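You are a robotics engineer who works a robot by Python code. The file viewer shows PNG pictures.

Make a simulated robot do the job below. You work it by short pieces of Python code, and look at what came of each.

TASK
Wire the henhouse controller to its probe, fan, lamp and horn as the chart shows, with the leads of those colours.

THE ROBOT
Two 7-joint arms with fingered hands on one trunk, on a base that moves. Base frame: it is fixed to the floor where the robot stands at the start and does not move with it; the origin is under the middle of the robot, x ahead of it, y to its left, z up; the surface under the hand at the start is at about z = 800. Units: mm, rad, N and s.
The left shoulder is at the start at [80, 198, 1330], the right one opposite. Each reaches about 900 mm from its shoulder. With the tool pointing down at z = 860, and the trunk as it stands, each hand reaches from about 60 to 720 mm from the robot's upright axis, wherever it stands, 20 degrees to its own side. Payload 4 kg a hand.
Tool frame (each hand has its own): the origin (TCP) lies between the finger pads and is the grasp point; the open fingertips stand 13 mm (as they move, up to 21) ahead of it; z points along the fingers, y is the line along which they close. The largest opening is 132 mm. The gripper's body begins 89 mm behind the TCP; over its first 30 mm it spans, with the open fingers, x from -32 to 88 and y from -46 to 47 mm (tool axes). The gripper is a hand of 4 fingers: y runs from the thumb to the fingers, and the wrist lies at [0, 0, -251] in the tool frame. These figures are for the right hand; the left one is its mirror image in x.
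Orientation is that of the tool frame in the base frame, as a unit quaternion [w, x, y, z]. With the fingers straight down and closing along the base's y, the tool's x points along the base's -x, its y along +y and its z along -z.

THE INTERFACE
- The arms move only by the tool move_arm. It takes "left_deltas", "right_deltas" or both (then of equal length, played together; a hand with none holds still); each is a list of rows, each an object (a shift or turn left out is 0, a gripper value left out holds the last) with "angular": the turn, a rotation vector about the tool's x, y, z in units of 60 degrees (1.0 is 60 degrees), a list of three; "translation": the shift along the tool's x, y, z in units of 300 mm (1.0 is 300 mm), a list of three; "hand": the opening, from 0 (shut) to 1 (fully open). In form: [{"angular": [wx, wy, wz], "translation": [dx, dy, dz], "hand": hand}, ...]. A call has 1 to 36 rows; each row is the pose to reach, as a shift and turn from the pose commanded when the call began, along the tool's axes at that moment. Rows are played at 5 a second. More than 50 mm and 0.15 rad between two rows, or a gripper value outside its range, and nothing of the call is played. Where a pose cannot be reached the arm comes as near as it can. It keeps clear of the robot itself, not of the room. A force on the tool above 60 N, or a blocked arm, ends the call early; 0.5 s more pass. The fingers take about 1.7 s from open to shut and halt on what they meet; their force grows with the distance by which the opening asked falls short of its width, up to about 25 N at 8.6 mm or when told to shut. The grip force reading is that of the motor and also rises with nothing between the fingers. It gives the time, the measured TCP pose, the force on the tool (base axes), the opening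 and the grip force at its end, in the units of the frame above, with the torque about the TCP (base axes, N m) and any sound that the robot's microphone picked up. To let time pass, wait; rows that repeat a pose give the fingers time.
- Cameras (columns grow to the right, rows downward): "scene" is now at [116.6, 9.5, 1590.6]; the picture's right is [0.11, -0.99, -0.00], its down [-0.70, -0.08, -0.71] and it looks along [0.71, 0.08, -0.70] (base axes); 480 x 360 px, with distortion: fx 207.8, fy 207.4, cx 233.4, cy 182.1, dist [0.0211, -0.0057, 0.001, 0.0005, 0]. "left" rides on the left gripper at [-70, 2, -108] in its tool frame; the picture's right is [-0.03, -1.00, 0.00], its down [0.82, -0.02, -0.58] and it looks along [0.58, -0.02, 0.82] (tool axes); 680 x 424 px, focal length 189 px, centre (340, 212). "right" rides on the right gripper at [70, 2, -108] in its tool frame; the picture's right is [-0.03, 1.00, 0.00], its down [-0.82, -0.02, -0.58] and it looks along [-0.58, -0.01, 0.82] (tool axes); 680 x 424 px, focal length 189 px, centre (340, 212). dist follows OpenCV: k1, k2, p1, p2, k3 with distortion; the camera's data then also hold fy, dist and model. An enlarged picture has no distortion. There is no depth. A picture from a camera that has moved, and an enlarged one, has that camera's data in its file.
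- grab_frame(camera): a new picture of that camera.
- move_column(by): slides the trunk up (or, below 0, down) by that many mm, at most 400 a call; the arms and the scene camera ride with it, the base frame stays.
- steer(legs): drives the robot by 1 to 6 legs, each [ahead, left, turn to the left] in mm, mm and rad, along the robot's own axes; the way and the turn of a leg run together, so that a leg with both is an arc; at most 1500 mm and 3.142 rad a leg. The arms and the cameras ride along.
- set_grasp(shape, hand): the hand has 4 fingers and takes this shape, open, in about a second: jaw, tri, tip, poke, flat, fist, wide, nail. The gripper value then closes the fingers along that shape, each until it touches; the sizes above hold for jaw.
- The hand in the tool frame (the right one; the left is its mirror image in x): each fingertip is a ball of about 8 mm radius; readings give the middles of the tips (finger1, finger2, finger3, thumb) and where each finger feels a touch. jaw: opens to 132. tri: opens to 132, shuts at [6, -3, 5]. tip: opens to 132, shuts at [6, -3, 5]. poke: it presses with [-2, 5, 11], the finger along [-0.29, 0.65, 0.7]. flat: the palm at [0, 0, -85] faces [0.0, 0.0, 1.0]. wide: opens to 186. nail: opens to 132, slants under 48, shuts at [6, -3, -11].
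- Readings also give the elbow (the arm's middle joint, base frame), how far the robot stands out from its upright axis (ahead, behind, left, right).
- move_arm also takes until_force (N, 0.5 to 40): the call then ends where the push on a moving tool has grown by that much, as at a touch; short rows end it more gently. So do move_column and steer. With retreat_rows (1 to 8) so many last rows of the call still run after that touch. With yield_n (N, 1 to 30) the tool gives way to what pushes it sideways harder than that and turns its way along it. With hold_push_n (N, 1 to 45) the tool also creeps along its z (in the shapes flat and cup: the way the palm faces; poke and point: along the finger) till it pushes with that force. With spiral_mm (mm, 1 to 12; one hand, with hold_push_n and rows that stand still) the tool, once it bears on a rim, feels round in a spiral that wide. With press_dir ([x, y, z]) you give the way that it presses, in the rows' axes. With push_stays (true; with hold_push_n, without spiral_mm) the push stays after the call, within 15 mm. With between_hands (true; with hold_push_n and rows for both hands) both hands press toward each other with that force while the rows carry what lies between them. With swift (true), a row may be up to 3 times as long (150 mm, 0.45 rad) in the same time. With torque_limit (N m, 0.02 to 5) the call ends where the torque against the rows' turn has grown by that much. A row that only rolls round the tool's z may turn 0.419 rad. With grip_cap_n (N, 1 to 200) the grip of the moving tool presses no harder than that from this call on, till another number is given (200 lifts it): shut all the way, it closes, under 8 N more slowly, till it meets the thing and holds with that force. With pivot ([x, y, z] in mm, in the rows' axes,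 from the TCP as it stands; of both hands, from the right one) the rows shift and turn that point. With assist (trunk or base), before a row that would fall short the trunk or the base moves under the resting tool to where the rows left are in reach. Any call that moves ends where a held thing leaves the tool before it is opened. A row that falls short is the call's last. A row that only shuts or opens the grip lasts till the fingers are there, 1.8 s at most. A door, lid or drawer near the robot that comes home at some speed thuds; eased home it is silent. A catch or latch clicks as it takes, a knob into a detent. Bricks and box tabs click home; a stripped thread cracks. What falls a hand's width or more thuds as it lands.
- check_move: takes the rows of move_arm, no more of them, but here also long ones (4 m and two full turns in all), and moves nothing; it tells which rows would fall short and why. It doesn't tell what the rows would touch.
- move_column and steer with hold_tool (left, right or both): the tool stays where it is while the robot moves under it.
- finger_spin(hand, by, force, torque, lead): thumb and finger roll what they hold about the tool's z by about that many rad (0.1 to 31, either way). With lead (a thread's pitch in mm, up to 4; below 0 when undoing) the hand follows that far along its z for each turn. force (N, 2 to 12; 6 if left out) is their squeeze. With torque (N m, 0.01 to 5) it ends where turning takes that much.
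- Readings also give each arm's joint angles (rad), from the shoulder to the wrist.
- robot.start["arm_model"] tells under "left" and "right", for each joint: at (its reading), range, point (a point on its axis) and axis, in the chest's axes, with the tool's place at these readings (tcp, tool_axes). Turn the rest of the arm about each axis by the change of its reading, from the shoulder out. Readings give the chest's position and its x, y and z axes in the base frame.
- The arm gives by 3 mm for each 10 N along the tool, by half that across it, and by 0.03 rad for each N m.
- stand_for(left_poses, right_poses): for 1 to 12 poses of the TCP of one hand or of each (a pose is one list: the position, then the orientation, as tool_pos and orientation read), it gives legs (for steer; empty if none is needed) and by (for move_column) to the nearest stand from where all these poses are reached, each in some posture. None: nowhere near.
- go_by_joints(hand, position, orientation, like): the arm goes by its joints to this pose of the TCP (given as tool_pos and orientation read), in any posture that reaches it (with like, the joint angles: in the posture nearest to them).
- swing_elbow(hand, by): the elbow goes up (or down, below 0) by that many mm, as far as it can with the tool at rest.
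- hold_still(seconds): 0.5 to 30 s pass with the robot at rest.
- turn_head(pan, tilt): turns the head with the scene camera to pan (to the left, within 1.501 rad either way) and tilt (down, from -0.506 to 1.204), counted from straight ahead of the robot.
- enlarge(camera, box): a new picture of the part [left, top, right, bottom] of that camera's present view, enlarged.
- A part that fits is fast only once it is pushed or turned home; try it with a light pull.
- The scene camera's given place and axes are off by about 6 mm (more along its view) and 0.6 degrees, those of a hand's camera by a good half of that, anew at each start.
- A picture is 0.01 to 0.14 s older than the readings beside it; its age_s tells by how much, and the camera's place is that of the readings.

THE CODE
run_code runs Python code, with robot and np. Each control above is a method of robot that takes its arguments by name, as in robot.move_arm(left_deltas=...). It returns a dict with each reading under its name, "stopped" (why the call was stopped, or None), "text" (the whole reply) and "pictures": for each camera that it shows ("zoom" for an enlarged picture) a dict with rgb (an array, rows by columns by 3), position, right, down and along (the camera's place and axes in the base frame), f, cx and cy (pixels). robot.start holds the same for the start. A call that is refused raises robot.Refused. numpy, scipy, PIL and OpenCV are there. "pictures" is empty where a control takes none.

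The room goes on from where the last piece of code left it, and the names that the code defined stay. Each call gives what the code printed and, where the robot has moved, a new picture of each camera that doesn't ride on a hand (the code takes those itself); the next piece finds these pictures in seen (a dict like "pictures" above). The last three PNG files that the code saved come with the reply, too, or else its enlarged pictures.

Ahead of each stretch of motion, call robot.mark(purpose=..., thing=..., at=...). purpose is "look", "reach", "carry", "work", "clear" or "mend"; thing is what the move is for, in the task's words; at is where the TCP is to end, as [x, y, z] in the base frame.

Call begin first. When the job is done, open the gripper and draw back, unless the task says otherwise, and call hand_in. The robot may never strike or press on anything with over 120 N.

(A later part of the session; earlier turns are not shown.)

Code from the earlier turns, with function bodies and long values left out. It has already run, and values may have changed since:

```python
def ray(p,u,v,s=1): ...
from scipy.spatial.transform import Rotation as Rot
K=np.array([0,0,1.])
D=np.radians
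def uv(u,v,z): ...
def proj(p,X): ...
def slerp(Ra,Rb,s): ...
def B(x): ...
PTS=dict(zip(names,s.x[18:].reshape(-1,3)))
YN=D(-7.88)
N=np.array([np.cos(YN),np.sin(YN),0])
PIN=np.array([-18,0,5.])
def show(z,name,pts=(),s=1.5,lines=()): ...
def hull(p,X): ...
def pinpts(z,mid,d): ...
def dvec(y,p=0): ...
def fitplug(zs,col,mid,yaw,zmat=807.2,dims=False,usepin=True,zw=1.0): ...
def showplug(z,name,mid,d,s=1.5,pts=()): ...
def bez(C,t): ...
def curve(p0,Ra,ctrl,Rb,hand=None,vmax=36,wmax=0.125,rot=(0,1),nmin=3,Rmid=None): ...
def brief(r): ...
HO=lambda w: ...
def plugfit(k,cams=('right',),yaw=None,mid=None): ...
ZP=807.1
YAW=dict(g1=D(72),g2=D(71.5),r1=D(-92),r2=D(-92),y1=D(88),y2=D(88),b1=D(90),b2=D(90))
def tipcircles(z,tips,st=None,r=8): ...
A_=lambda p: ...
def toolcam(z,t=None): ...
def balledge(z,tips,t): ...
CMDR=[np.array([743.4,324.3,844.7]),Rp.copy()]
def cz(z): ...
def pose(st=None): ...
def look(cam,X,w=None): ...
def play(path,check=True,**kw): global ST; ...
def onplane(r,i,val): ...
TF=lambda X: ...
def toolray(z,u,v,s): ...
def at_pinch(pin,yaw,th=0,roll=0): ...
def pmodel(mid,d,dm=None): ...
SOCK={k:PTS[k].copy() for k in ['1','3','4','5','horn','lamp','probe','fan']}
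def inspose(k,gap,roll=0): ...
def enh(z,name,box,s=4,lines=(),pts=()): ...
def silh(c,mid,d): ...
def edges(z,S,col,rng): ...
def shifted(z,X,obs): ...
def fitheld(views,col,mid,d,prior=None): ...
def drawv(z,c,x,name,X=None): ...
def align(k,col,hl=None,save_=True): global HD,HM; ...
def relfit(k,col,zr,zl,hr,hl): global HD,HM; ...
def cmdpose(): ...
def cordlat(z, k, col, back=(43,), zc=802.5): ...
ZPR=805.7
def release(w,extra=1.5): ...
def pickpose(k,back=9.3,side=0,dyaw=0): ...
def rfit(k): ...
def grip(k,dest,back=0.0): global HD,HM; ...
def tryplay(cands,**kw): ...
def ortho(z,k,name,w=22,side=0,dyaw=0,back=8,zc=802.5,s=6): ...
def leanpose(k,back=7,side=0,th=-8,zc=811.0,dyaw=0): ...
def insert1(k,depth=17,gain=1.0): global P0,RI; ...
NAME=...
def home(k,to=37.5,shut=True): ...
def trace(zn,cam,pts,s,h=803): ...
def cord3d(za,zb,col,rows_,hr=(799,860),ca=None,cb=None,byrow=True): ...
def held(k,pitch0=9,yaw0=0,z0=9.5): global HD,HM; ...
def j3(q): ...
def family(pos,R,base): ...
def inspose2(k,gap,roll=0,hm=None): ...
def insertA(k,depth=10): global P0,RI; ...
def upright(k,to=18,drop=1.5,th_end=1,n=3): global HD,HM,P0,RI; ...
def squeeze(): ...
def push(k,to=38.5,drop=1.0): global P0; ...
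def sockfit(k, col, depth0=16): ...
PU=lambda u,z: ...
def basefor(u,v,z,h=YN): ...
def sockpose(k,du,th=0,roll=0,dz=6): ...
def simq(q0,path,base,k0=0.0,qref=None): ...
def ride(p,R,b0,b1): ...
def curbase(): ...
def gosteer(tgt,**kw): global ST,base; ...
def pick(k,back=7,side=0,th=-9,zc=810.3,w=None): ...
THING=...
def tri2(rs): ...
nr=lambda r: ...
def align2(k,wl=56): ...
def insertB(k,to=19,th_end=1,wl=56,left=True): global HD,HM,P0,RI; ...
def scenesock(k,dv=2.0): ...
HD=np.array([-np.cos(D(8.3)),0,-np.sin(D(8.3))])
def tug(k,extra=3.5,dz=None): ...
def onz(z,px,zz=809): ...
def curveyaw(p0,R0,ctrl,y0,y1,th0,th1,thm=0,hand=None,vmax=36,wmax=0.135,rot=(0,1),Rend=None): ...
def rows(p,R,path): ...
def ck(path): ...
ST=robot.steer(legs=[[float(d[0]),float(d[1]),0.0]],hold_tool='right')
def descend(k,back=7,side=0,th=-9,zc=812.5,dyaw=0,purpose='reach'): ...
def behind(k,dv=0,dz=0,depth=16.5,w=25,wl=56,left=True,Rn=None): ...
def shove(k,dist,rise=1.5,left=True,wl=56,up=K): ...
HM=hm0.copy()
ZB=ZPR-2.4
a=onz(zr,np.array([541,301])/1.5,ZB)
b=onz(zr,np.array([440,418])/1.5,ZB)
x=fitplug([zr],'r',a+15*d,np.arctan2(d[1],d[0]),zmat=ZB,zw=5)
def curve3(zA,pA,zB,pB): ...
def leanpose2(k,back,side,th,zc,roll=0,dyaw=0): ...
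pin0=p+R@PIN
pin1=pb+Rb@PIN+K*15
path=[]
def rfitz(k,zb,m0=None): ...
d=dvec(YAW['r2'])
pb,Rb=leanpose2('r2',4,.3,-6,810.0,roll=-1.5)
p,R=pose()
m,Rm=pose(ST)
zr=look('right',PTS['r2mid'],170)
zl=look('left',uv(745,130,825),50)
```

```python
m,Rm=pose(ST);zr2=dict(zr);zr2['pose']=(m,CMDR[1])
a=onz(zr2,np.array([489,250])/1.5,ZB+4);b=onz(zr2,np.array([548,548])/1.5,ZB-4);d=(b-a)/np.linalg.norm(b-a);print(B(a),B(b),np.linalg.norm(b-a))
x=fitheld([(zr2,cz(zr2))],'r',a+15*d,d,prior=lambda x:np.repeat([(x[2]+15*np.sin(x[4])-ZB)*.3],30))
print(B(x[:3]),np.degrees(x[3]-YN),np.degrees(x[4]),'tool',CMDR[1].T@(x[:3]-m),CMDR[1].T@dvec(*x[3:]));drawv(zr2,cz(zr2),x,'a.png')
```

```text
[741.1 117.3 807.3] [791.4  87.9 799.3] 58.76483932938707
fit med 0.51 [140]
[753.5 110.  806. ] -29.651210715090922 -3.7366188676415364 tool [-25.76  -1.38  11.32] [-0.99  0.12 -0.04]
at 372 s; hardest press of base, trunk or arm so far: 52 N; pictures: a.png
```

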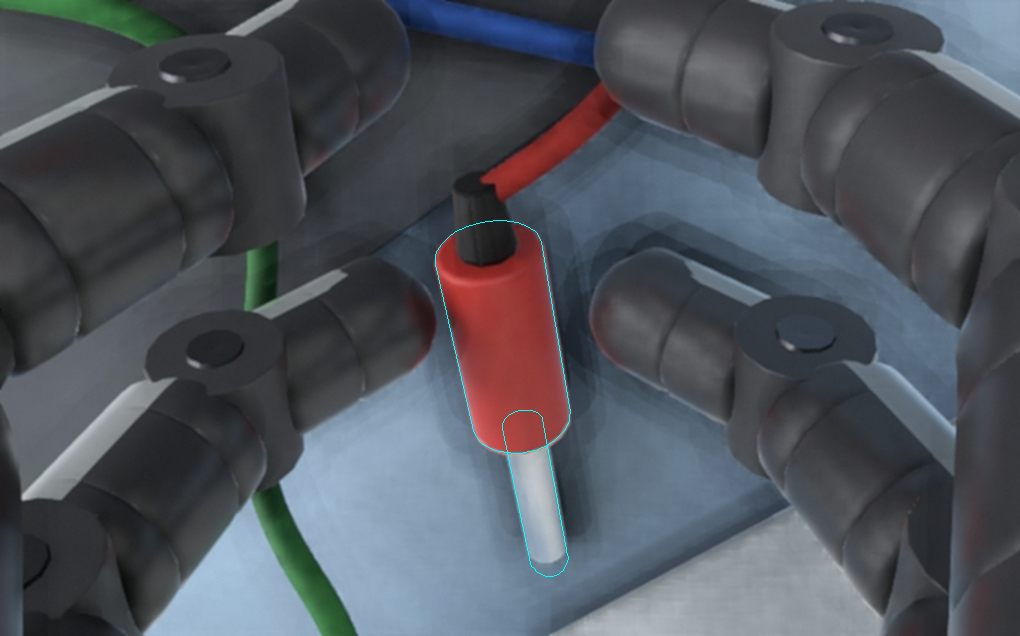

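```python
p,R=pose();RP=np.array([18,0,5.]);R2=R@Rot.from_rotvec([0,D(3),0]).as_matrix()
if (R2@(PIN-RP))[2]>(R@(PIN-RP))[2]: R2=R@Rot.from_rotvec([0,-D(3),0]).as_matrix()
p2=p+R@RP-R2@RP+K*.3-R[:,1]*.5
play([((p+p2)/2,slerp(R,R2,.5),None),(p2,R2,None),(p2,R2,None)],check=False);m,Rm=pose(ST);print('pinch',B(m+Rm@PIN))
zr=look('right',PTS['r2mid'],150);show(zr,'b.png')
if 'right_touch' not in ST:
    play([(p2,R2,HO(5))],check=False,grip_cap_n=9);zr=look('right',PTS['r2mid'],150);show(zr,'a.png')
```

```text
t 373.0 stopped None tcp [745.3  23.  818.4] uvz [735.1 125.  818.4] F [1.2, 0.4, 5.4] T [0.04, -0.02, 0.0] w 18.8 gf 0.0
right_fingertips: [[17.8, 18.1, 5.4], [-18.0, 16.5, 4.4], [-17.6, -17.6, 4.4], [17.3, -18.6, 5.7]]
right_touch: [-, [-22.3, 16.2, 14.4], -, -]
right_joint angles: [-0.017, 0.34, 0.269, 1.093, 2.351, 2.339, 1.374]
hardest press of base, trunk or arm so far: 52 N
stops so far: 3
meas-cmd [1.7 0.5 2.2] [ 0.19  0.23 -0.27]
pinch [748.6 114.7 810.6]
at 373 s; hardest press of base, trunk or arm so far: 52 N; pictures: scene, b.png
```

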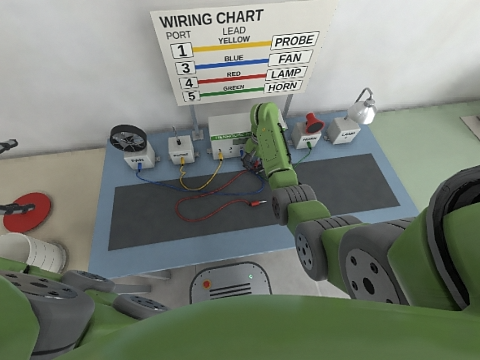

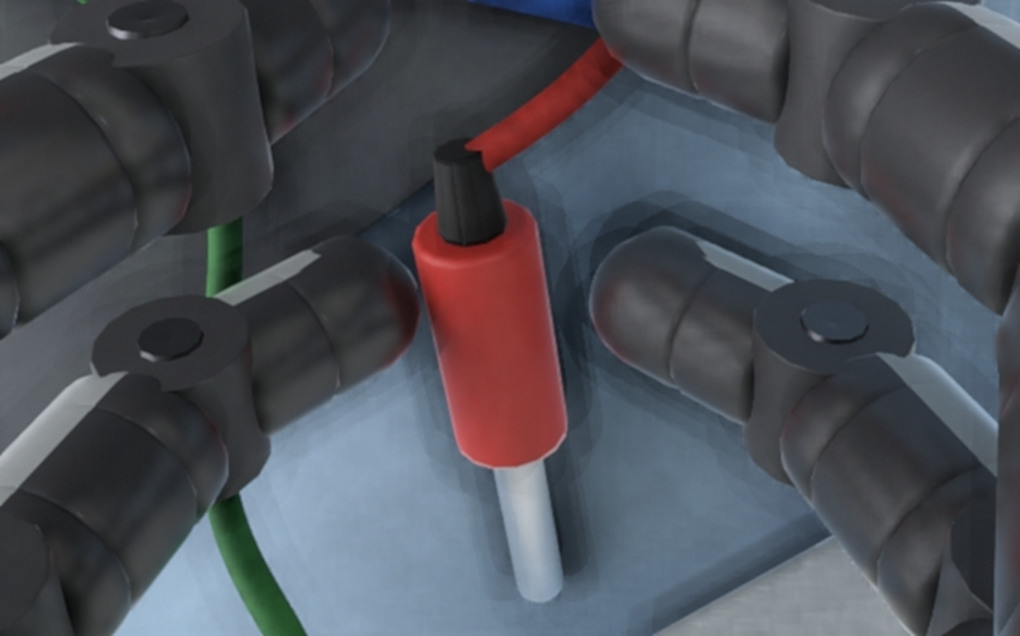

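```python
p,R=pose();p=p+K*1.8;play([(p,R,None),(p,R,None)],check=False);m,Rm=pose(ST);print('pinch',B(m+Rm@PIN))
if 'right_touch' not in ST:
    play([(p,R,HO(4))],check=False,grip_cap_n=9)
zr=look('right',PTS['r2mid'],150);show(zr,'a.png')
```

```text
t 373.6 stopped None tcp [743.9  22.5 819. ] uvz [733.8 124.3 819. ] F [0.4, 2.0, 2.1] T [0.04, -0.03, 0.0] w 18.0 gf 0.0
right_fingertips: [[17.8, 18.0, 5.2], [-17.8, 18.2, 4.5], [-18.1, -18.9, 6.0], [17.3, -18.6, 5.7]]
right_joint angles: [-0.016, 0.337, 0.272, 1.094, 2.346, 2.346, 1.368]
hardest press of base, trunk or arm so far: 52 N
stops so far: 3
meas-cmd [0.3 0.  1. ] [ 0.41  0.14 -0.25]
pinch [747.3 114.  811.2]
t 374.7 stopped None tcp [743.8  21.9 817.5] uvz [733.8 123.7 817.5] F [0.5, 0.5, 1.0] T [-0.02, -0.03, -0.01] w 6.1 gf 0.0
right_mean force: [0.83, 1.05, 2.25]
right_fingertips: [[18.1, 9.2, 4.3], [-18.5, 11.9, 4.6], [-17.1, -12.3, 6.5], [18.1, -3.5, 2.2]]
right_touch: [-, [-20.3, 7.4, 5.4], [-16.7, -8.5, 6.6], -]
right_joint angles: [-0.016, 0.337, 0.272, 1.094, 2.344, 2.346, 1.368]
hardest press of base, trunk or arm so far: 52 N
stops so far: 3
meas-cmd [ 0.2 -0.6 -0.5] [ 0.45  0.25 -0.25]
at 376 s; hardest press of base, trunk or arm so far: 52 N; pictures: scene, a.png
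```

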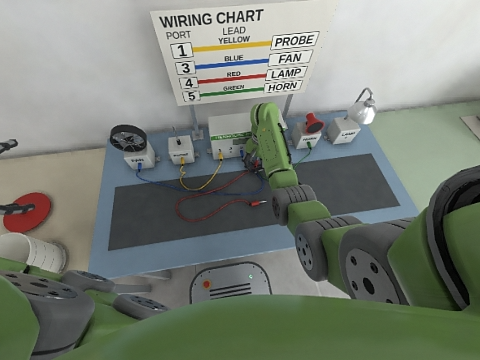

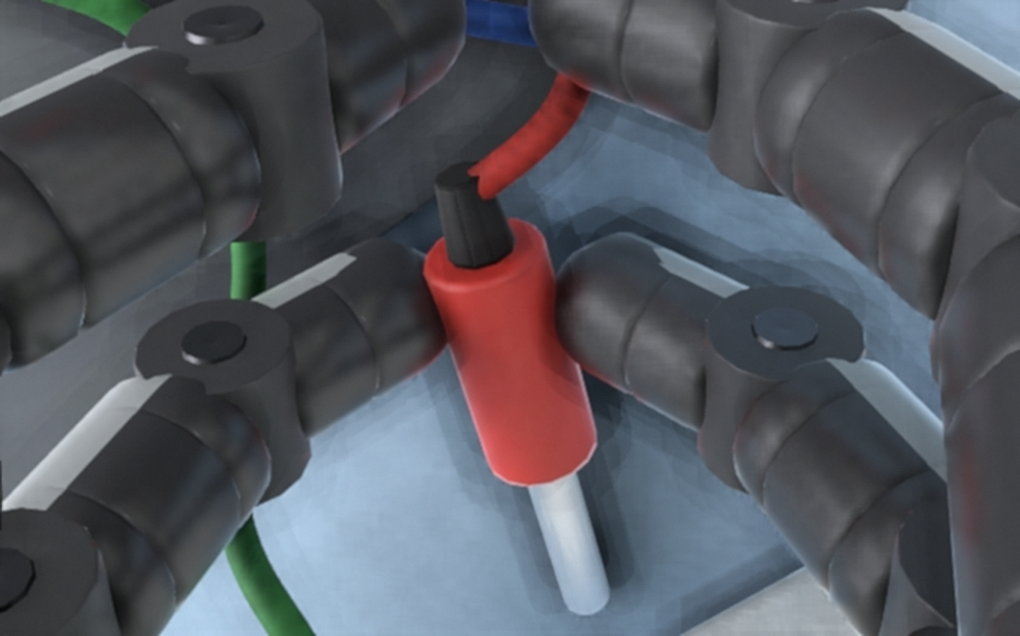

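```python
p,R=pose();robot.mark(purpose='carry',thing=NAME['4'],at=(p+K*22).tolist())
play([(p+K*3,R,None),(p+K*8,R,None),(p+K*15-N*1,R,None),(p+K*22-N*3,R,None)],check=False)
p,R=pose();zr=look('right',p+R@np.array([-34,0,6]),150);show(zr,'a.png');zl=look('left',p+R@np.array([-30,0,6]),50);show(zl,'b.png')
```

```text
t 377.9 stopped None tcp [740.8  23.6 840.2] uvz [730.6 124.9 840.2] F [-0.7, -0.8, -0.1] T [-0.01, 0.02, 0.02] w 5.4 gf 0.0
right_fingertips: [[18.4, 9.3, 4.8], [-17.9, 13.2, 5.8], [-17.9, -12.6, 4.9], [17.7, -11.3, 4.5]]
right_touch: [-, [-18.6, 7.9, 6.8], [-18.1, -5.6, 6.3], -]
right_joint angles: [-0.016, 0.3, 0.347, 1.121, 2.26, 2.464, 1.288]
hardest press of base, trunk or arm so far: 52 N
stops so far: 3
meas-cmd [0.17 0.69 0.2 ] [ 0.41  0.14 -0.25]
at 378 s; hardest press of base, trunk or arm so far: 52 N; pictures: scene, a.png, b.png
```

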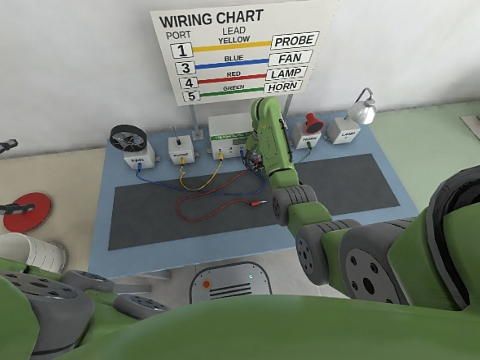

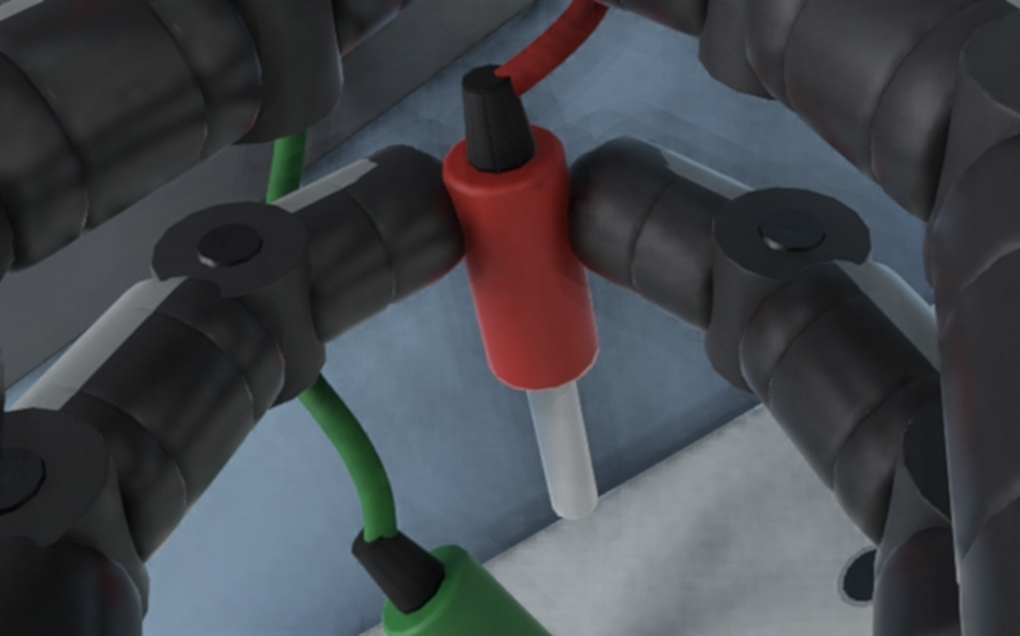

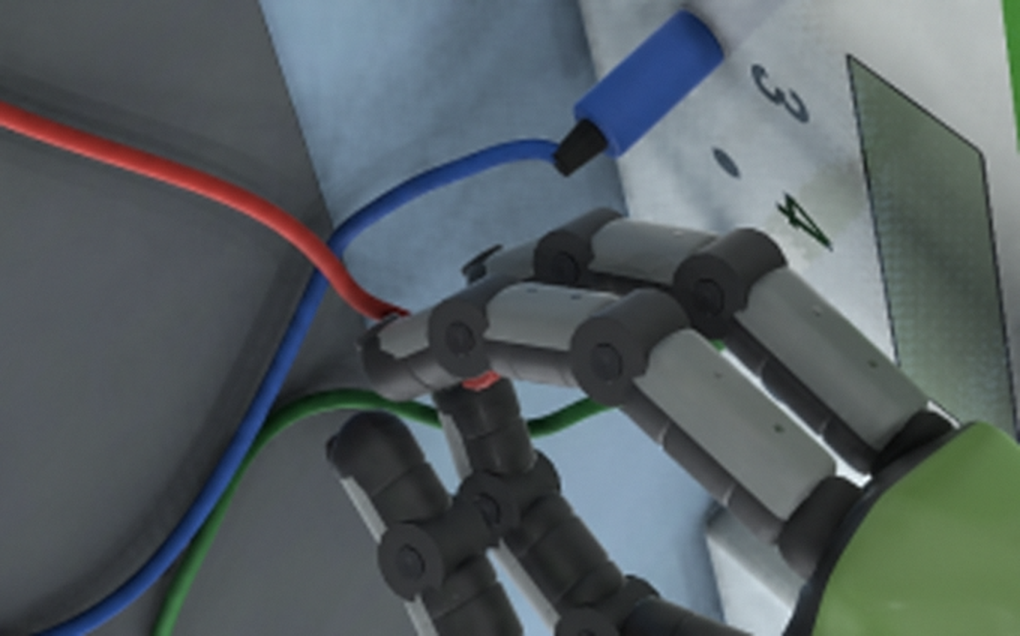

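```python
for p0_ in (2,-1,-4,-7):
    z=held('r2',pitch0=p0_,yaw0=D(8),z0=8.5+(-p0_)*.15);c=cz(z);print('   tip end px x1.5',proj(c,p+R@(HM+44.8*HD))*1.5,'hull max y',hull(c,pmodel(p+R@HM,R@HD)[1])[1][:,1].max()*1.5)
    showplug(z,'p%d.png'%p0_,p+R@HM,R@HD)
```

```text
fit med 0.35 [169]
held [-25.74   1.67   7.62] rel yaw 8.3 pitch 2.4 tip px [ 42.2  228.83]
   tip end px x1.5 [580.05 519.2 ] hull max y 528.3563788546728
fit med 0.49 [170]
held [-24.78   1.69   6.36] rel yaw 8.0 pitch -0.2 tip px [ 41.03 223.25]
   tip end px x1.5 [578.3  510.83] hull max y 520.6326748284794
fit med 0.63 [170]
held [-24.61   1.69   6.13] rel yaw 8.0 pitch -0.4 tip px [ 41.08 223.02]
   tip end px x1.5 [578.37 510.48] hull max y 520.3468399095257
fit med 0.36 [113]
held [-26.51   1.67   7.85] rel yaw 8.4 pitch -0.7 tip px [ 41.72 221.5 ]
   tip end px x1.5 [579.33 508.2 ] hull max y 517.9851043949839
at 378 s; hardest press of base, trunk or arm so far: 52 N; pictures: p-4.png, a.png, p-7.png
```

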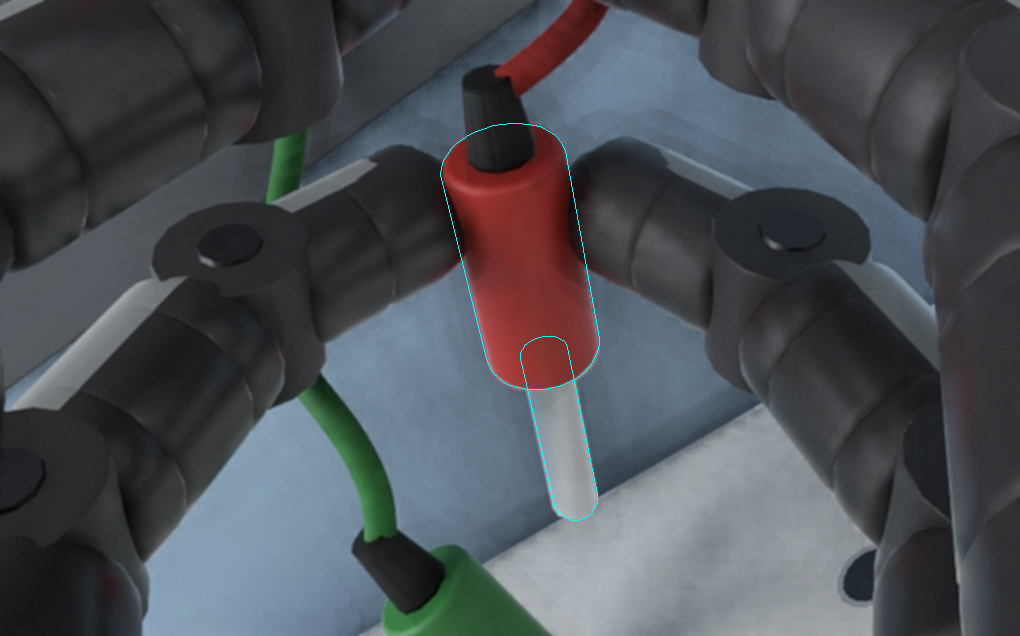

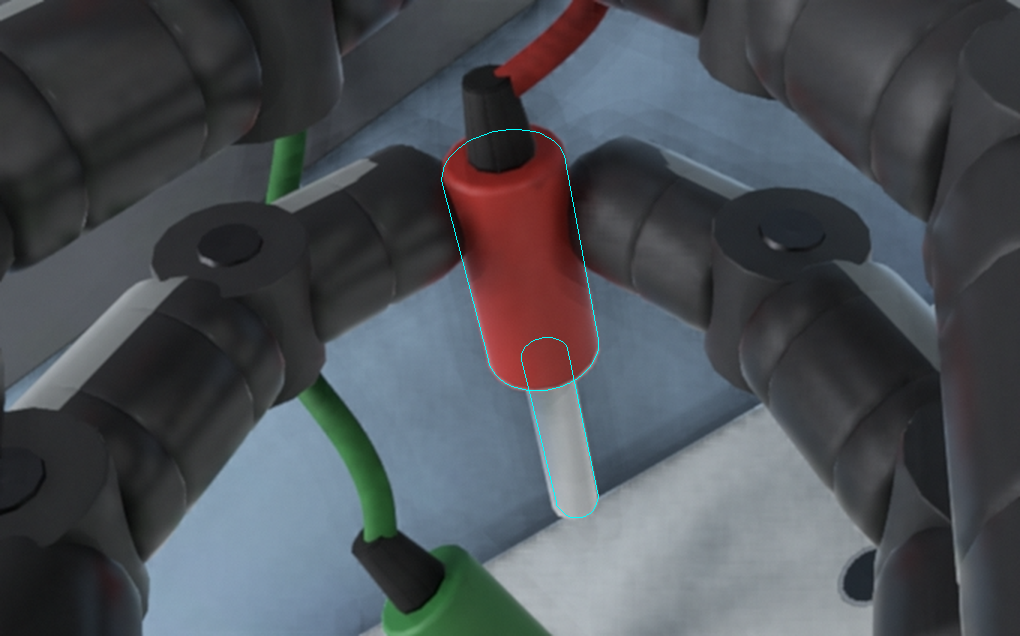

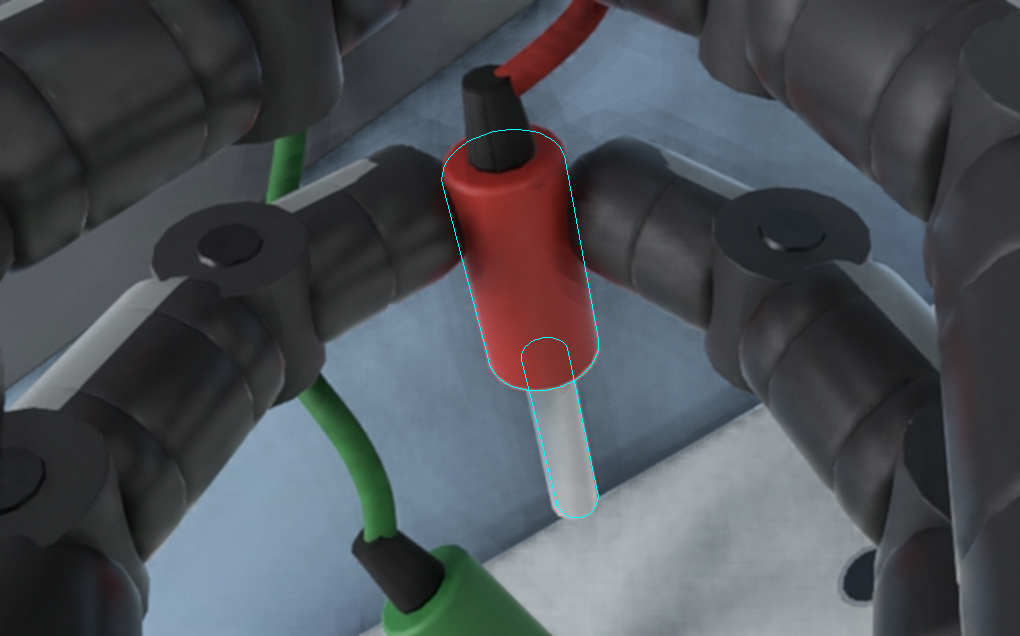

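```python
HM=np.array([-25.4,1.7,7.0]);HD=np.array([-np.cos(D(8.1)),np.sin(D(8.1)),0.008]);HD/=np.linalg.norm(HD)
p,R=pose();pT,RT=inspose2('4',11);print(B(pT),B(RT@HD*100))
path=curve(p,R,[p+K*12-N*6,pT-N*5+K*2,pT],RT,vmax=10,wmax=.09,rot=(.1,1))
print(len(path),[B(a_+Rr@(HM+HD*44.8)).tolist() for a_,Rr,_ in path])
robot.mark(purpose='carry',thing=NAME['4'],at=pT.tolist())
play(path)
z=held('r2',pitch0=-1,yaw0=D(8),z0=8.7);zr,zl,hr,hl=align2('4',56)
```

```text
[721. 126. 850.] [100.   0.   0.]
7 [[787.1, 91.2, 827.0], [787.0, 96.0, 831.9], [787.5, 102.0, 835.8], [788.0, 108.5, 838.9], [788.7, 114.9, 841.2], [789.6, 120.3, 842.7], [791.3, 124.1, 843.3]]
t 379.8 stopped None tcp [732.8  25.  849.6] uvz [722.5 125.2 849.6] F [-0.1, 0.4, -0.9] T [0.02, 0.03, 0.01] w 5.3 gf 0.0
right_fingertips: [[18.4, 9.3, 4.8], [-18.2, 12.2, 6.1], [-18.2, -11.6, 5.6], [17.7, -11.3, 4.5]]
right_touch: [-, [-19.0, 7.3, 5.6], [-18.1, -7.3, 6.2], -]
right_joint angles: [-0.061, 0.101, 0.461, 1.302, 2.255, 2.363, 0.89]
hardest press of base, trunk or arm so far: 52 N
stops so far: 3
meas-cmd [ 1.3  -0.93 -0.45] [0.1  0.33 0.  ]
fit med 0.29 [170]
held [-25.24   0.68   6.69] rel yaw 6.9 pitch 0.3 tip px [ 31.93 225.41]
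holes x1.5 [541.96 451.04] [611.76 236.  ]
at 380 s; hardest press of base, trunk or arm so far: 52 N; pictures: scene, a.png, b.png
```

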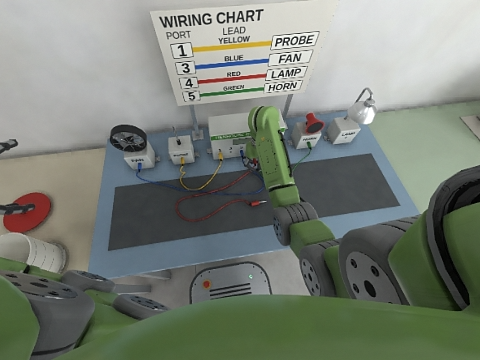

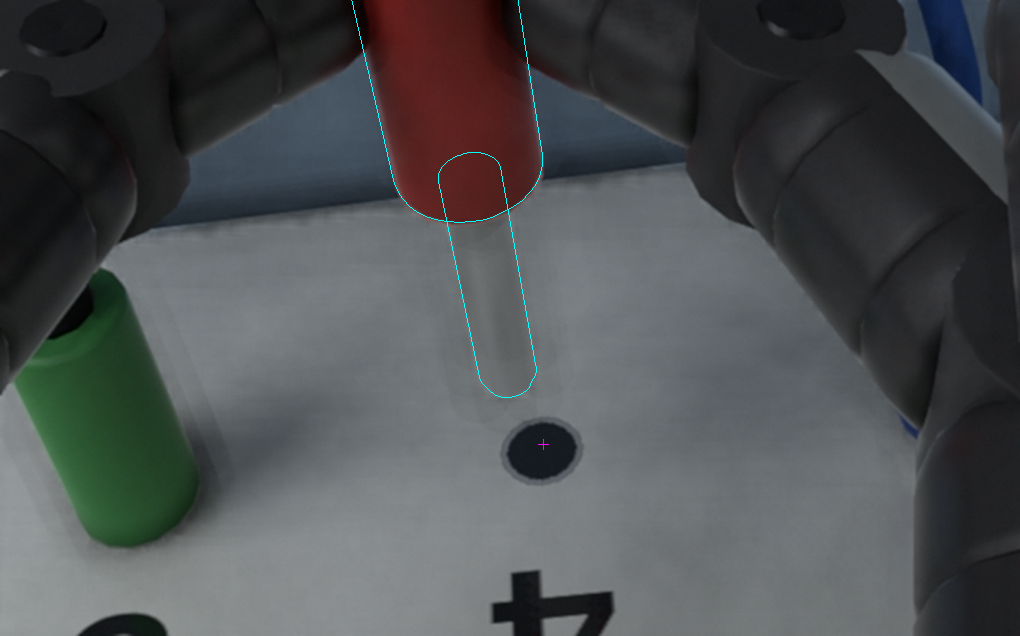

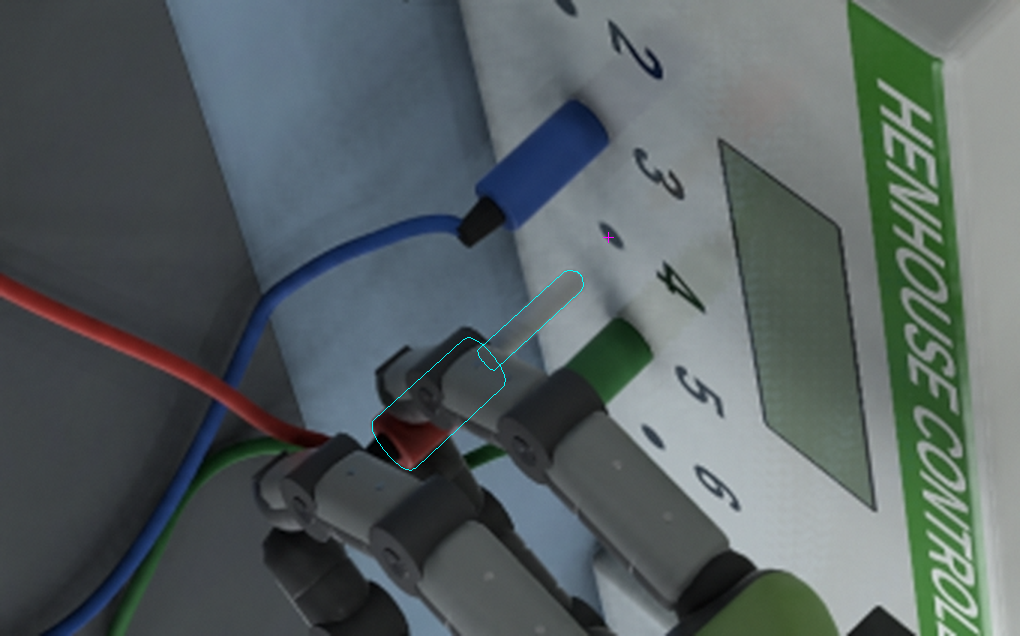

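```python
hm0,hd0=HM.copy(),HD.copy()
x=relfit('4','r',zr,zl,hr,hl);print(hm0,hd0,HM,HD)
```

```text
fit med 0.62 [184, 62]
socket [802.3 123.8 844.1] tip-socket [-12.   -1.7   0.6] yaw err -1.6 pitch 0.3 mid tool [-24.61   0.85   5.8 ]
[-25.24   0.68   6.69] [-0.99  0.12 -0.01] [-24.61   0.85   5.8 ] [-0.99  0.11  0.  ]
at 380 s; hardest press of base, trunk or arm so far: 52 N; pictures: a.png, b.png
```

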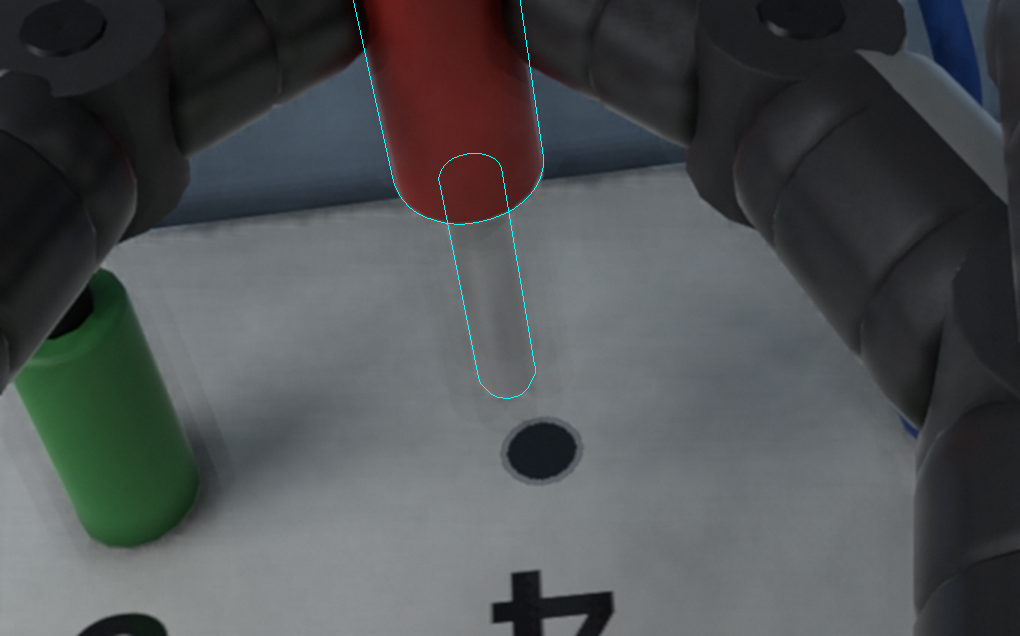

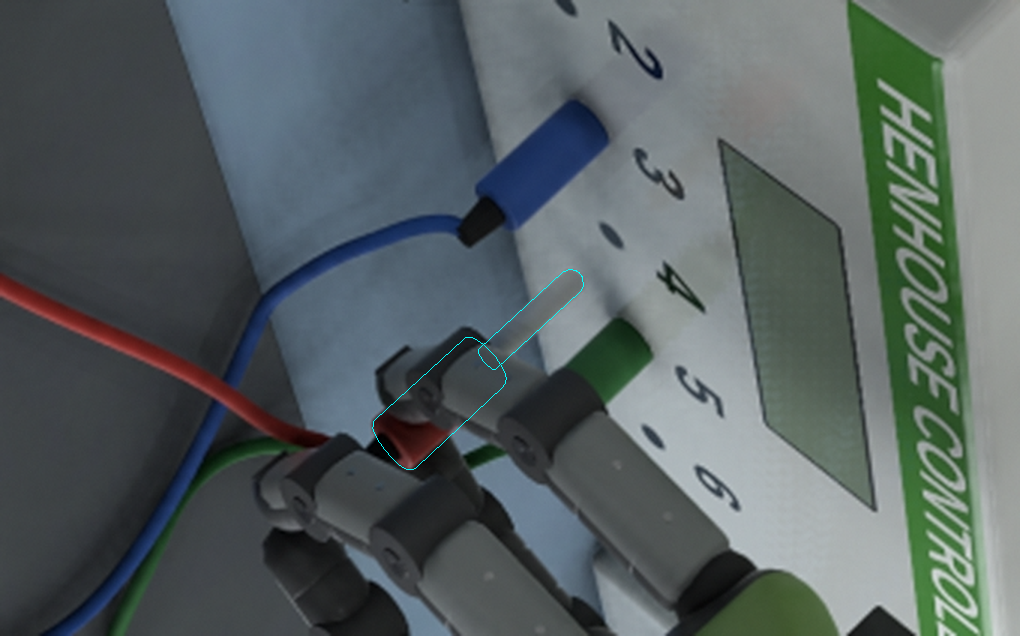

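```python
insertA('4',17)
```

```text
t 381.7 stopped None tcp [759.   21.  849.8] uvz [749.  124.9 849.8] F [-3.3, 0.3, -0.4] T [-0.02, -0.02, -0.04] w 5.3 gf 0.1
right_fingertips: [[18.4, 9.3, 4.8], [-18.2, 12.2, 6.1], [-18.2, -11.6, 5.6], [17.7, -11.3, 4.5]]
right_touch: [-, [-19.1, 7.3, 5.3], [-18.2, -6.8, 6.2], -]
right_joint angles: [-0.058, 0.223, 0.407, 1.194, 2.293, 2.306, 0.897]
hardest press of base, trunk or arm so far: 52 N
stops so far: 3
meas-cmd [-1.08 -0.76 -0.05] [ 0.22  0.35 -0.09]
depth 16.036922830002066
at 382 s; hardest press of base, trunk or arm so far: 52 N; pictures: scene, a.png, b.png
```

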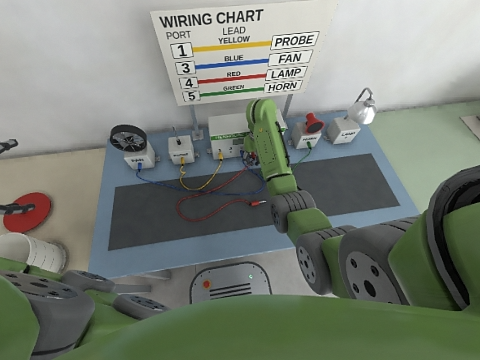

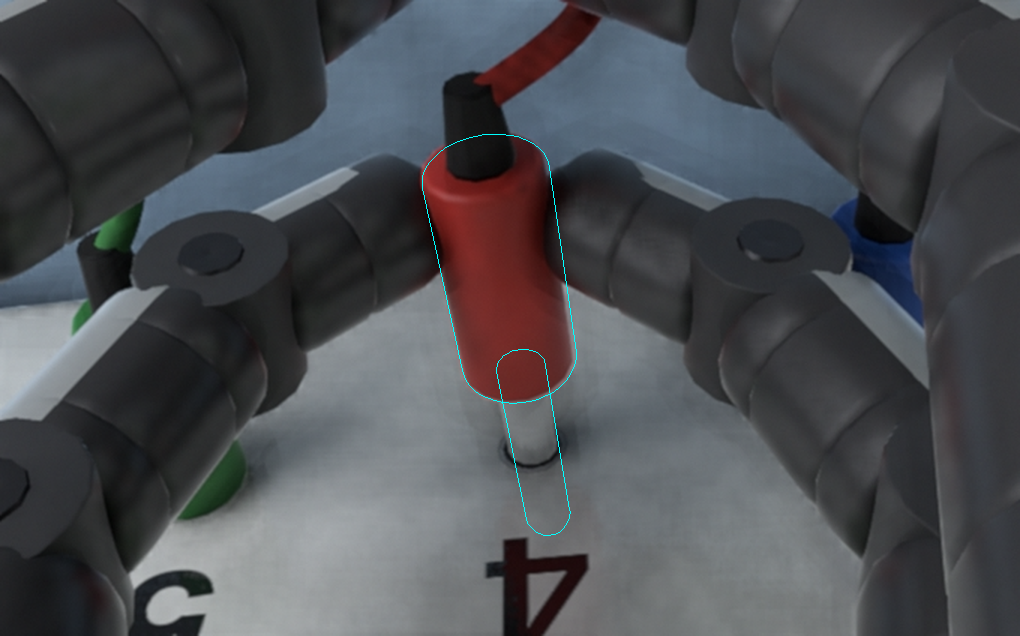

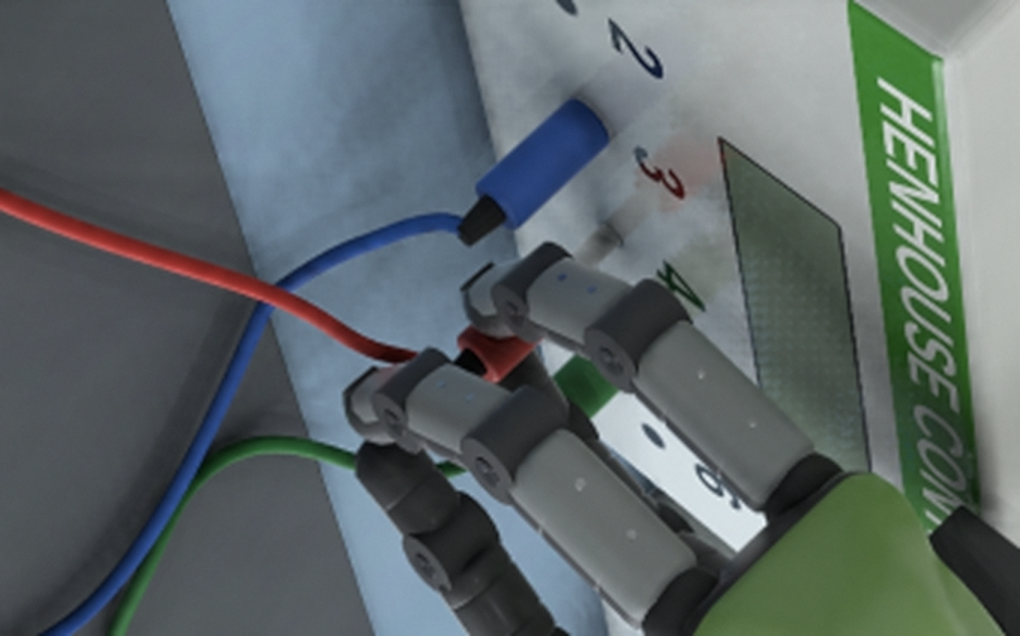

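```python
p,R=pose();play([(p,R,0.0),(p,R,0.0),(p,R,0.0)],check=False,grip_cap_n=200)
zr=look('right',SOCK['4']-N*20,150);show(zr,'a.png')
```

```text
t 382.6 stopped None tcp [760.   20.5 850.8] uvz [750.  124.5 850.8] F [-1.4, 0.8, -1.0] T [-0.04, 0.01, 0.01] w 2.2 gf 24.8
right_mean force: [-2.12, 0.67, -0.08]
right_fingertips: [[18.0, 4.3, 4.0], [-17.6, 12.4, 4.7], [-17.5, -11.2, 4.7], [18.5, -4.5, 3.3]]
right_touch: [-, [-18.7, 7.3, 5.4], [-18.1, -6.5, 5.3], -]
right_joint angles: [-0.058, 0.222, 0.408, 1.196, 2.293, 2.306, 0.897]
hardest press of base, trunk or arm so far: 52 N
stops so far: 3
meas-cmd [-0.08 -1.26  0.95] [ 0.1   0.36 -0.2 ]
at 383 s; hardest press of base, trunk or arm so far: 52 N; pictures: scene, a.png
```

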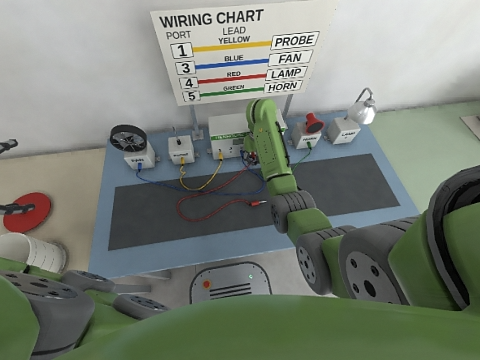

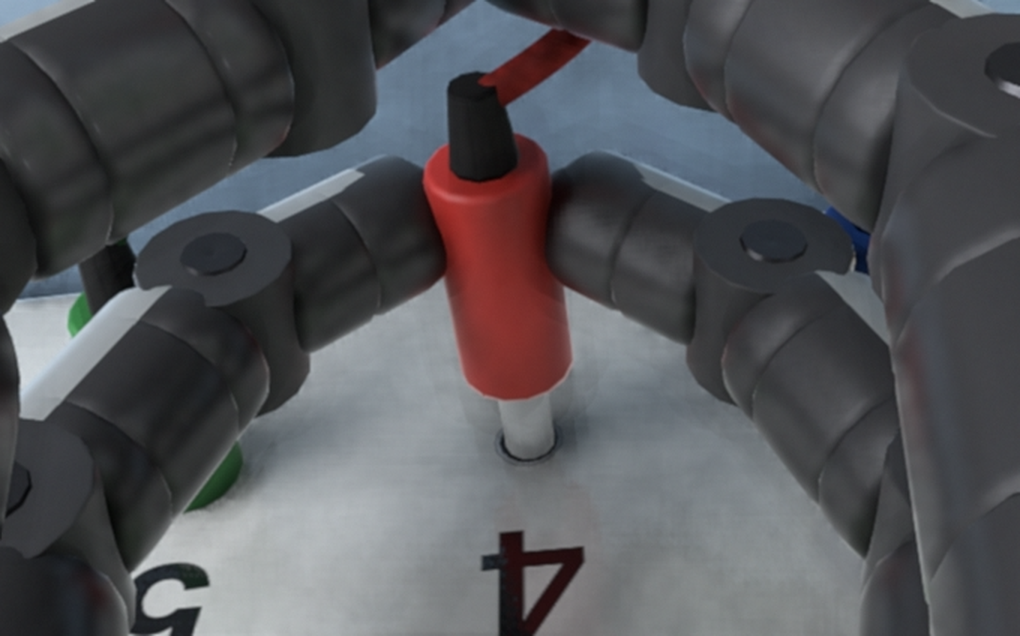

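```python
shove('4',20.5,rise=1.2)
```

```text
t 384.2 stopped None tcp [774.8  19.2 848.9] uvz [764.9 125.2 848.9] F [-11.5, 0.3, 0.1] T [0.01, 0.07, -0.02] w 2.1 gf 25.3
right_fingertips: [[17.9, 5.1, 4.1], [-18.0, 11.1, 5.1], [-17.8, -12.5, 5.0], [18.5, -4.5, 3.3]]
right_touch: [-, [-19.1, 6.9, 5.0], [-18.2, -6.9, 5.0], -]
right_joint angles: [-0.058, 0.304, 0.365, 1.126, 2.323, 2.26, 0.927]
heard: snap
hardest press of base, trunk or arm so far: 52 N
stops so far: 3
meas-cmd [-5.58  0.25 -2.15] [0.24 0.57 0.03]
moved 14.934507247770856 cmd 20.499999999999957
at 384 s; hardest press of base, trunk or arm so far: 52 N; pictures: scene, a.png, b.png
```

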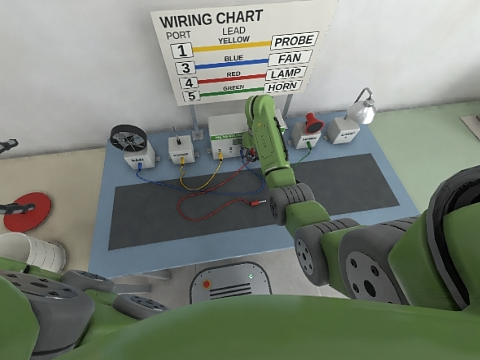

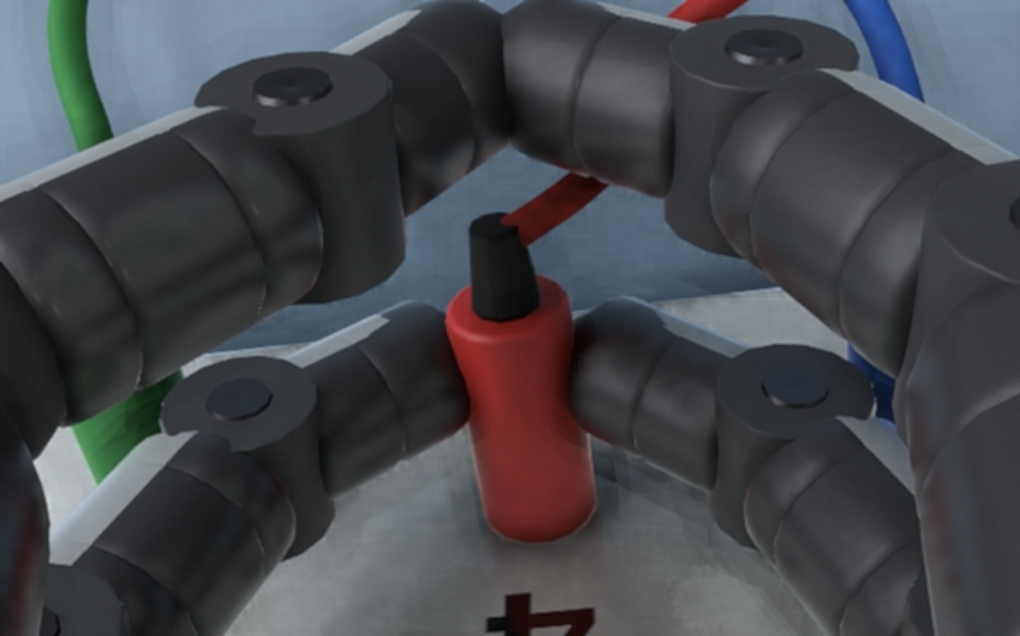

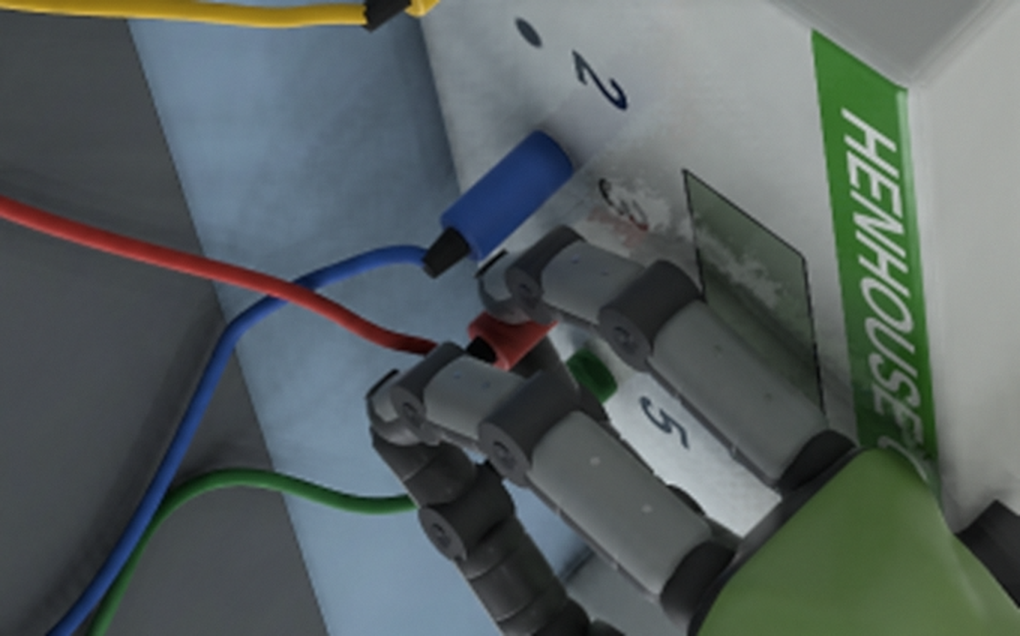

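```python
tug('4',3.2,dz=-1.0)
zs=look('scene',PTS['r1mid'],80);m=PTS['r1mid'].copy();m[2]=ZP;x=fitplug([zs],'r',m,YAW['r1'],zmat=ZP,zw=5);print(B(x[:3]),np.degrees(x[3]-YN),B(PTS['r1mid']));showplug(zs,'b.png',x[:3],dvec(x[3]))
Xl=scenesock('lamp');zs=look('scene',SOCK['lamp']+K*70,90);show(zs,'c.png',s=2,pts=[Xl])
```

```text
t 384.9 stopped None tcp [774.2  19.8 849.7] uvz [764.2 125.8 849.7] F [3.9, -2.0, -1.4] T [0.0, 0.03, 0.01] w 2.1 gf 25.4
right_fingertips: [[17.9, 5.1, 4.1], [-18.0, 11.1, 5.1], [-17.8, -12.5, 5.0], [18.5, -4.5, 3.3]]
right_touch: [-, [-18.2, 6.8, 5.5], [-17.6, -7.6, 5.0], -]
right_joint angles: [-0.058, 0.274, 0.382, 1.155, 2.314, 2.272, 0.916]
hardest press of base, trunk or arm so far: 52 N
stops so far: 3
meas-cmd [ 2.5  -0.35 -0.35] [ 0.19  0.12 -0.09]
pull N 4.137371351633541 moved -0.6765936988390183
[577.2 149.5 807.1] -84.39826336371392 [577.5 150.6 807.4]
lamp scene [ 803.5 -295.5  845. ] old [ 803.6 -294.8  843. ]
at 385 s; hardest press of base, trunk or arm so far: 52 N; pictures: scene, a.png, b.png, c.png
```

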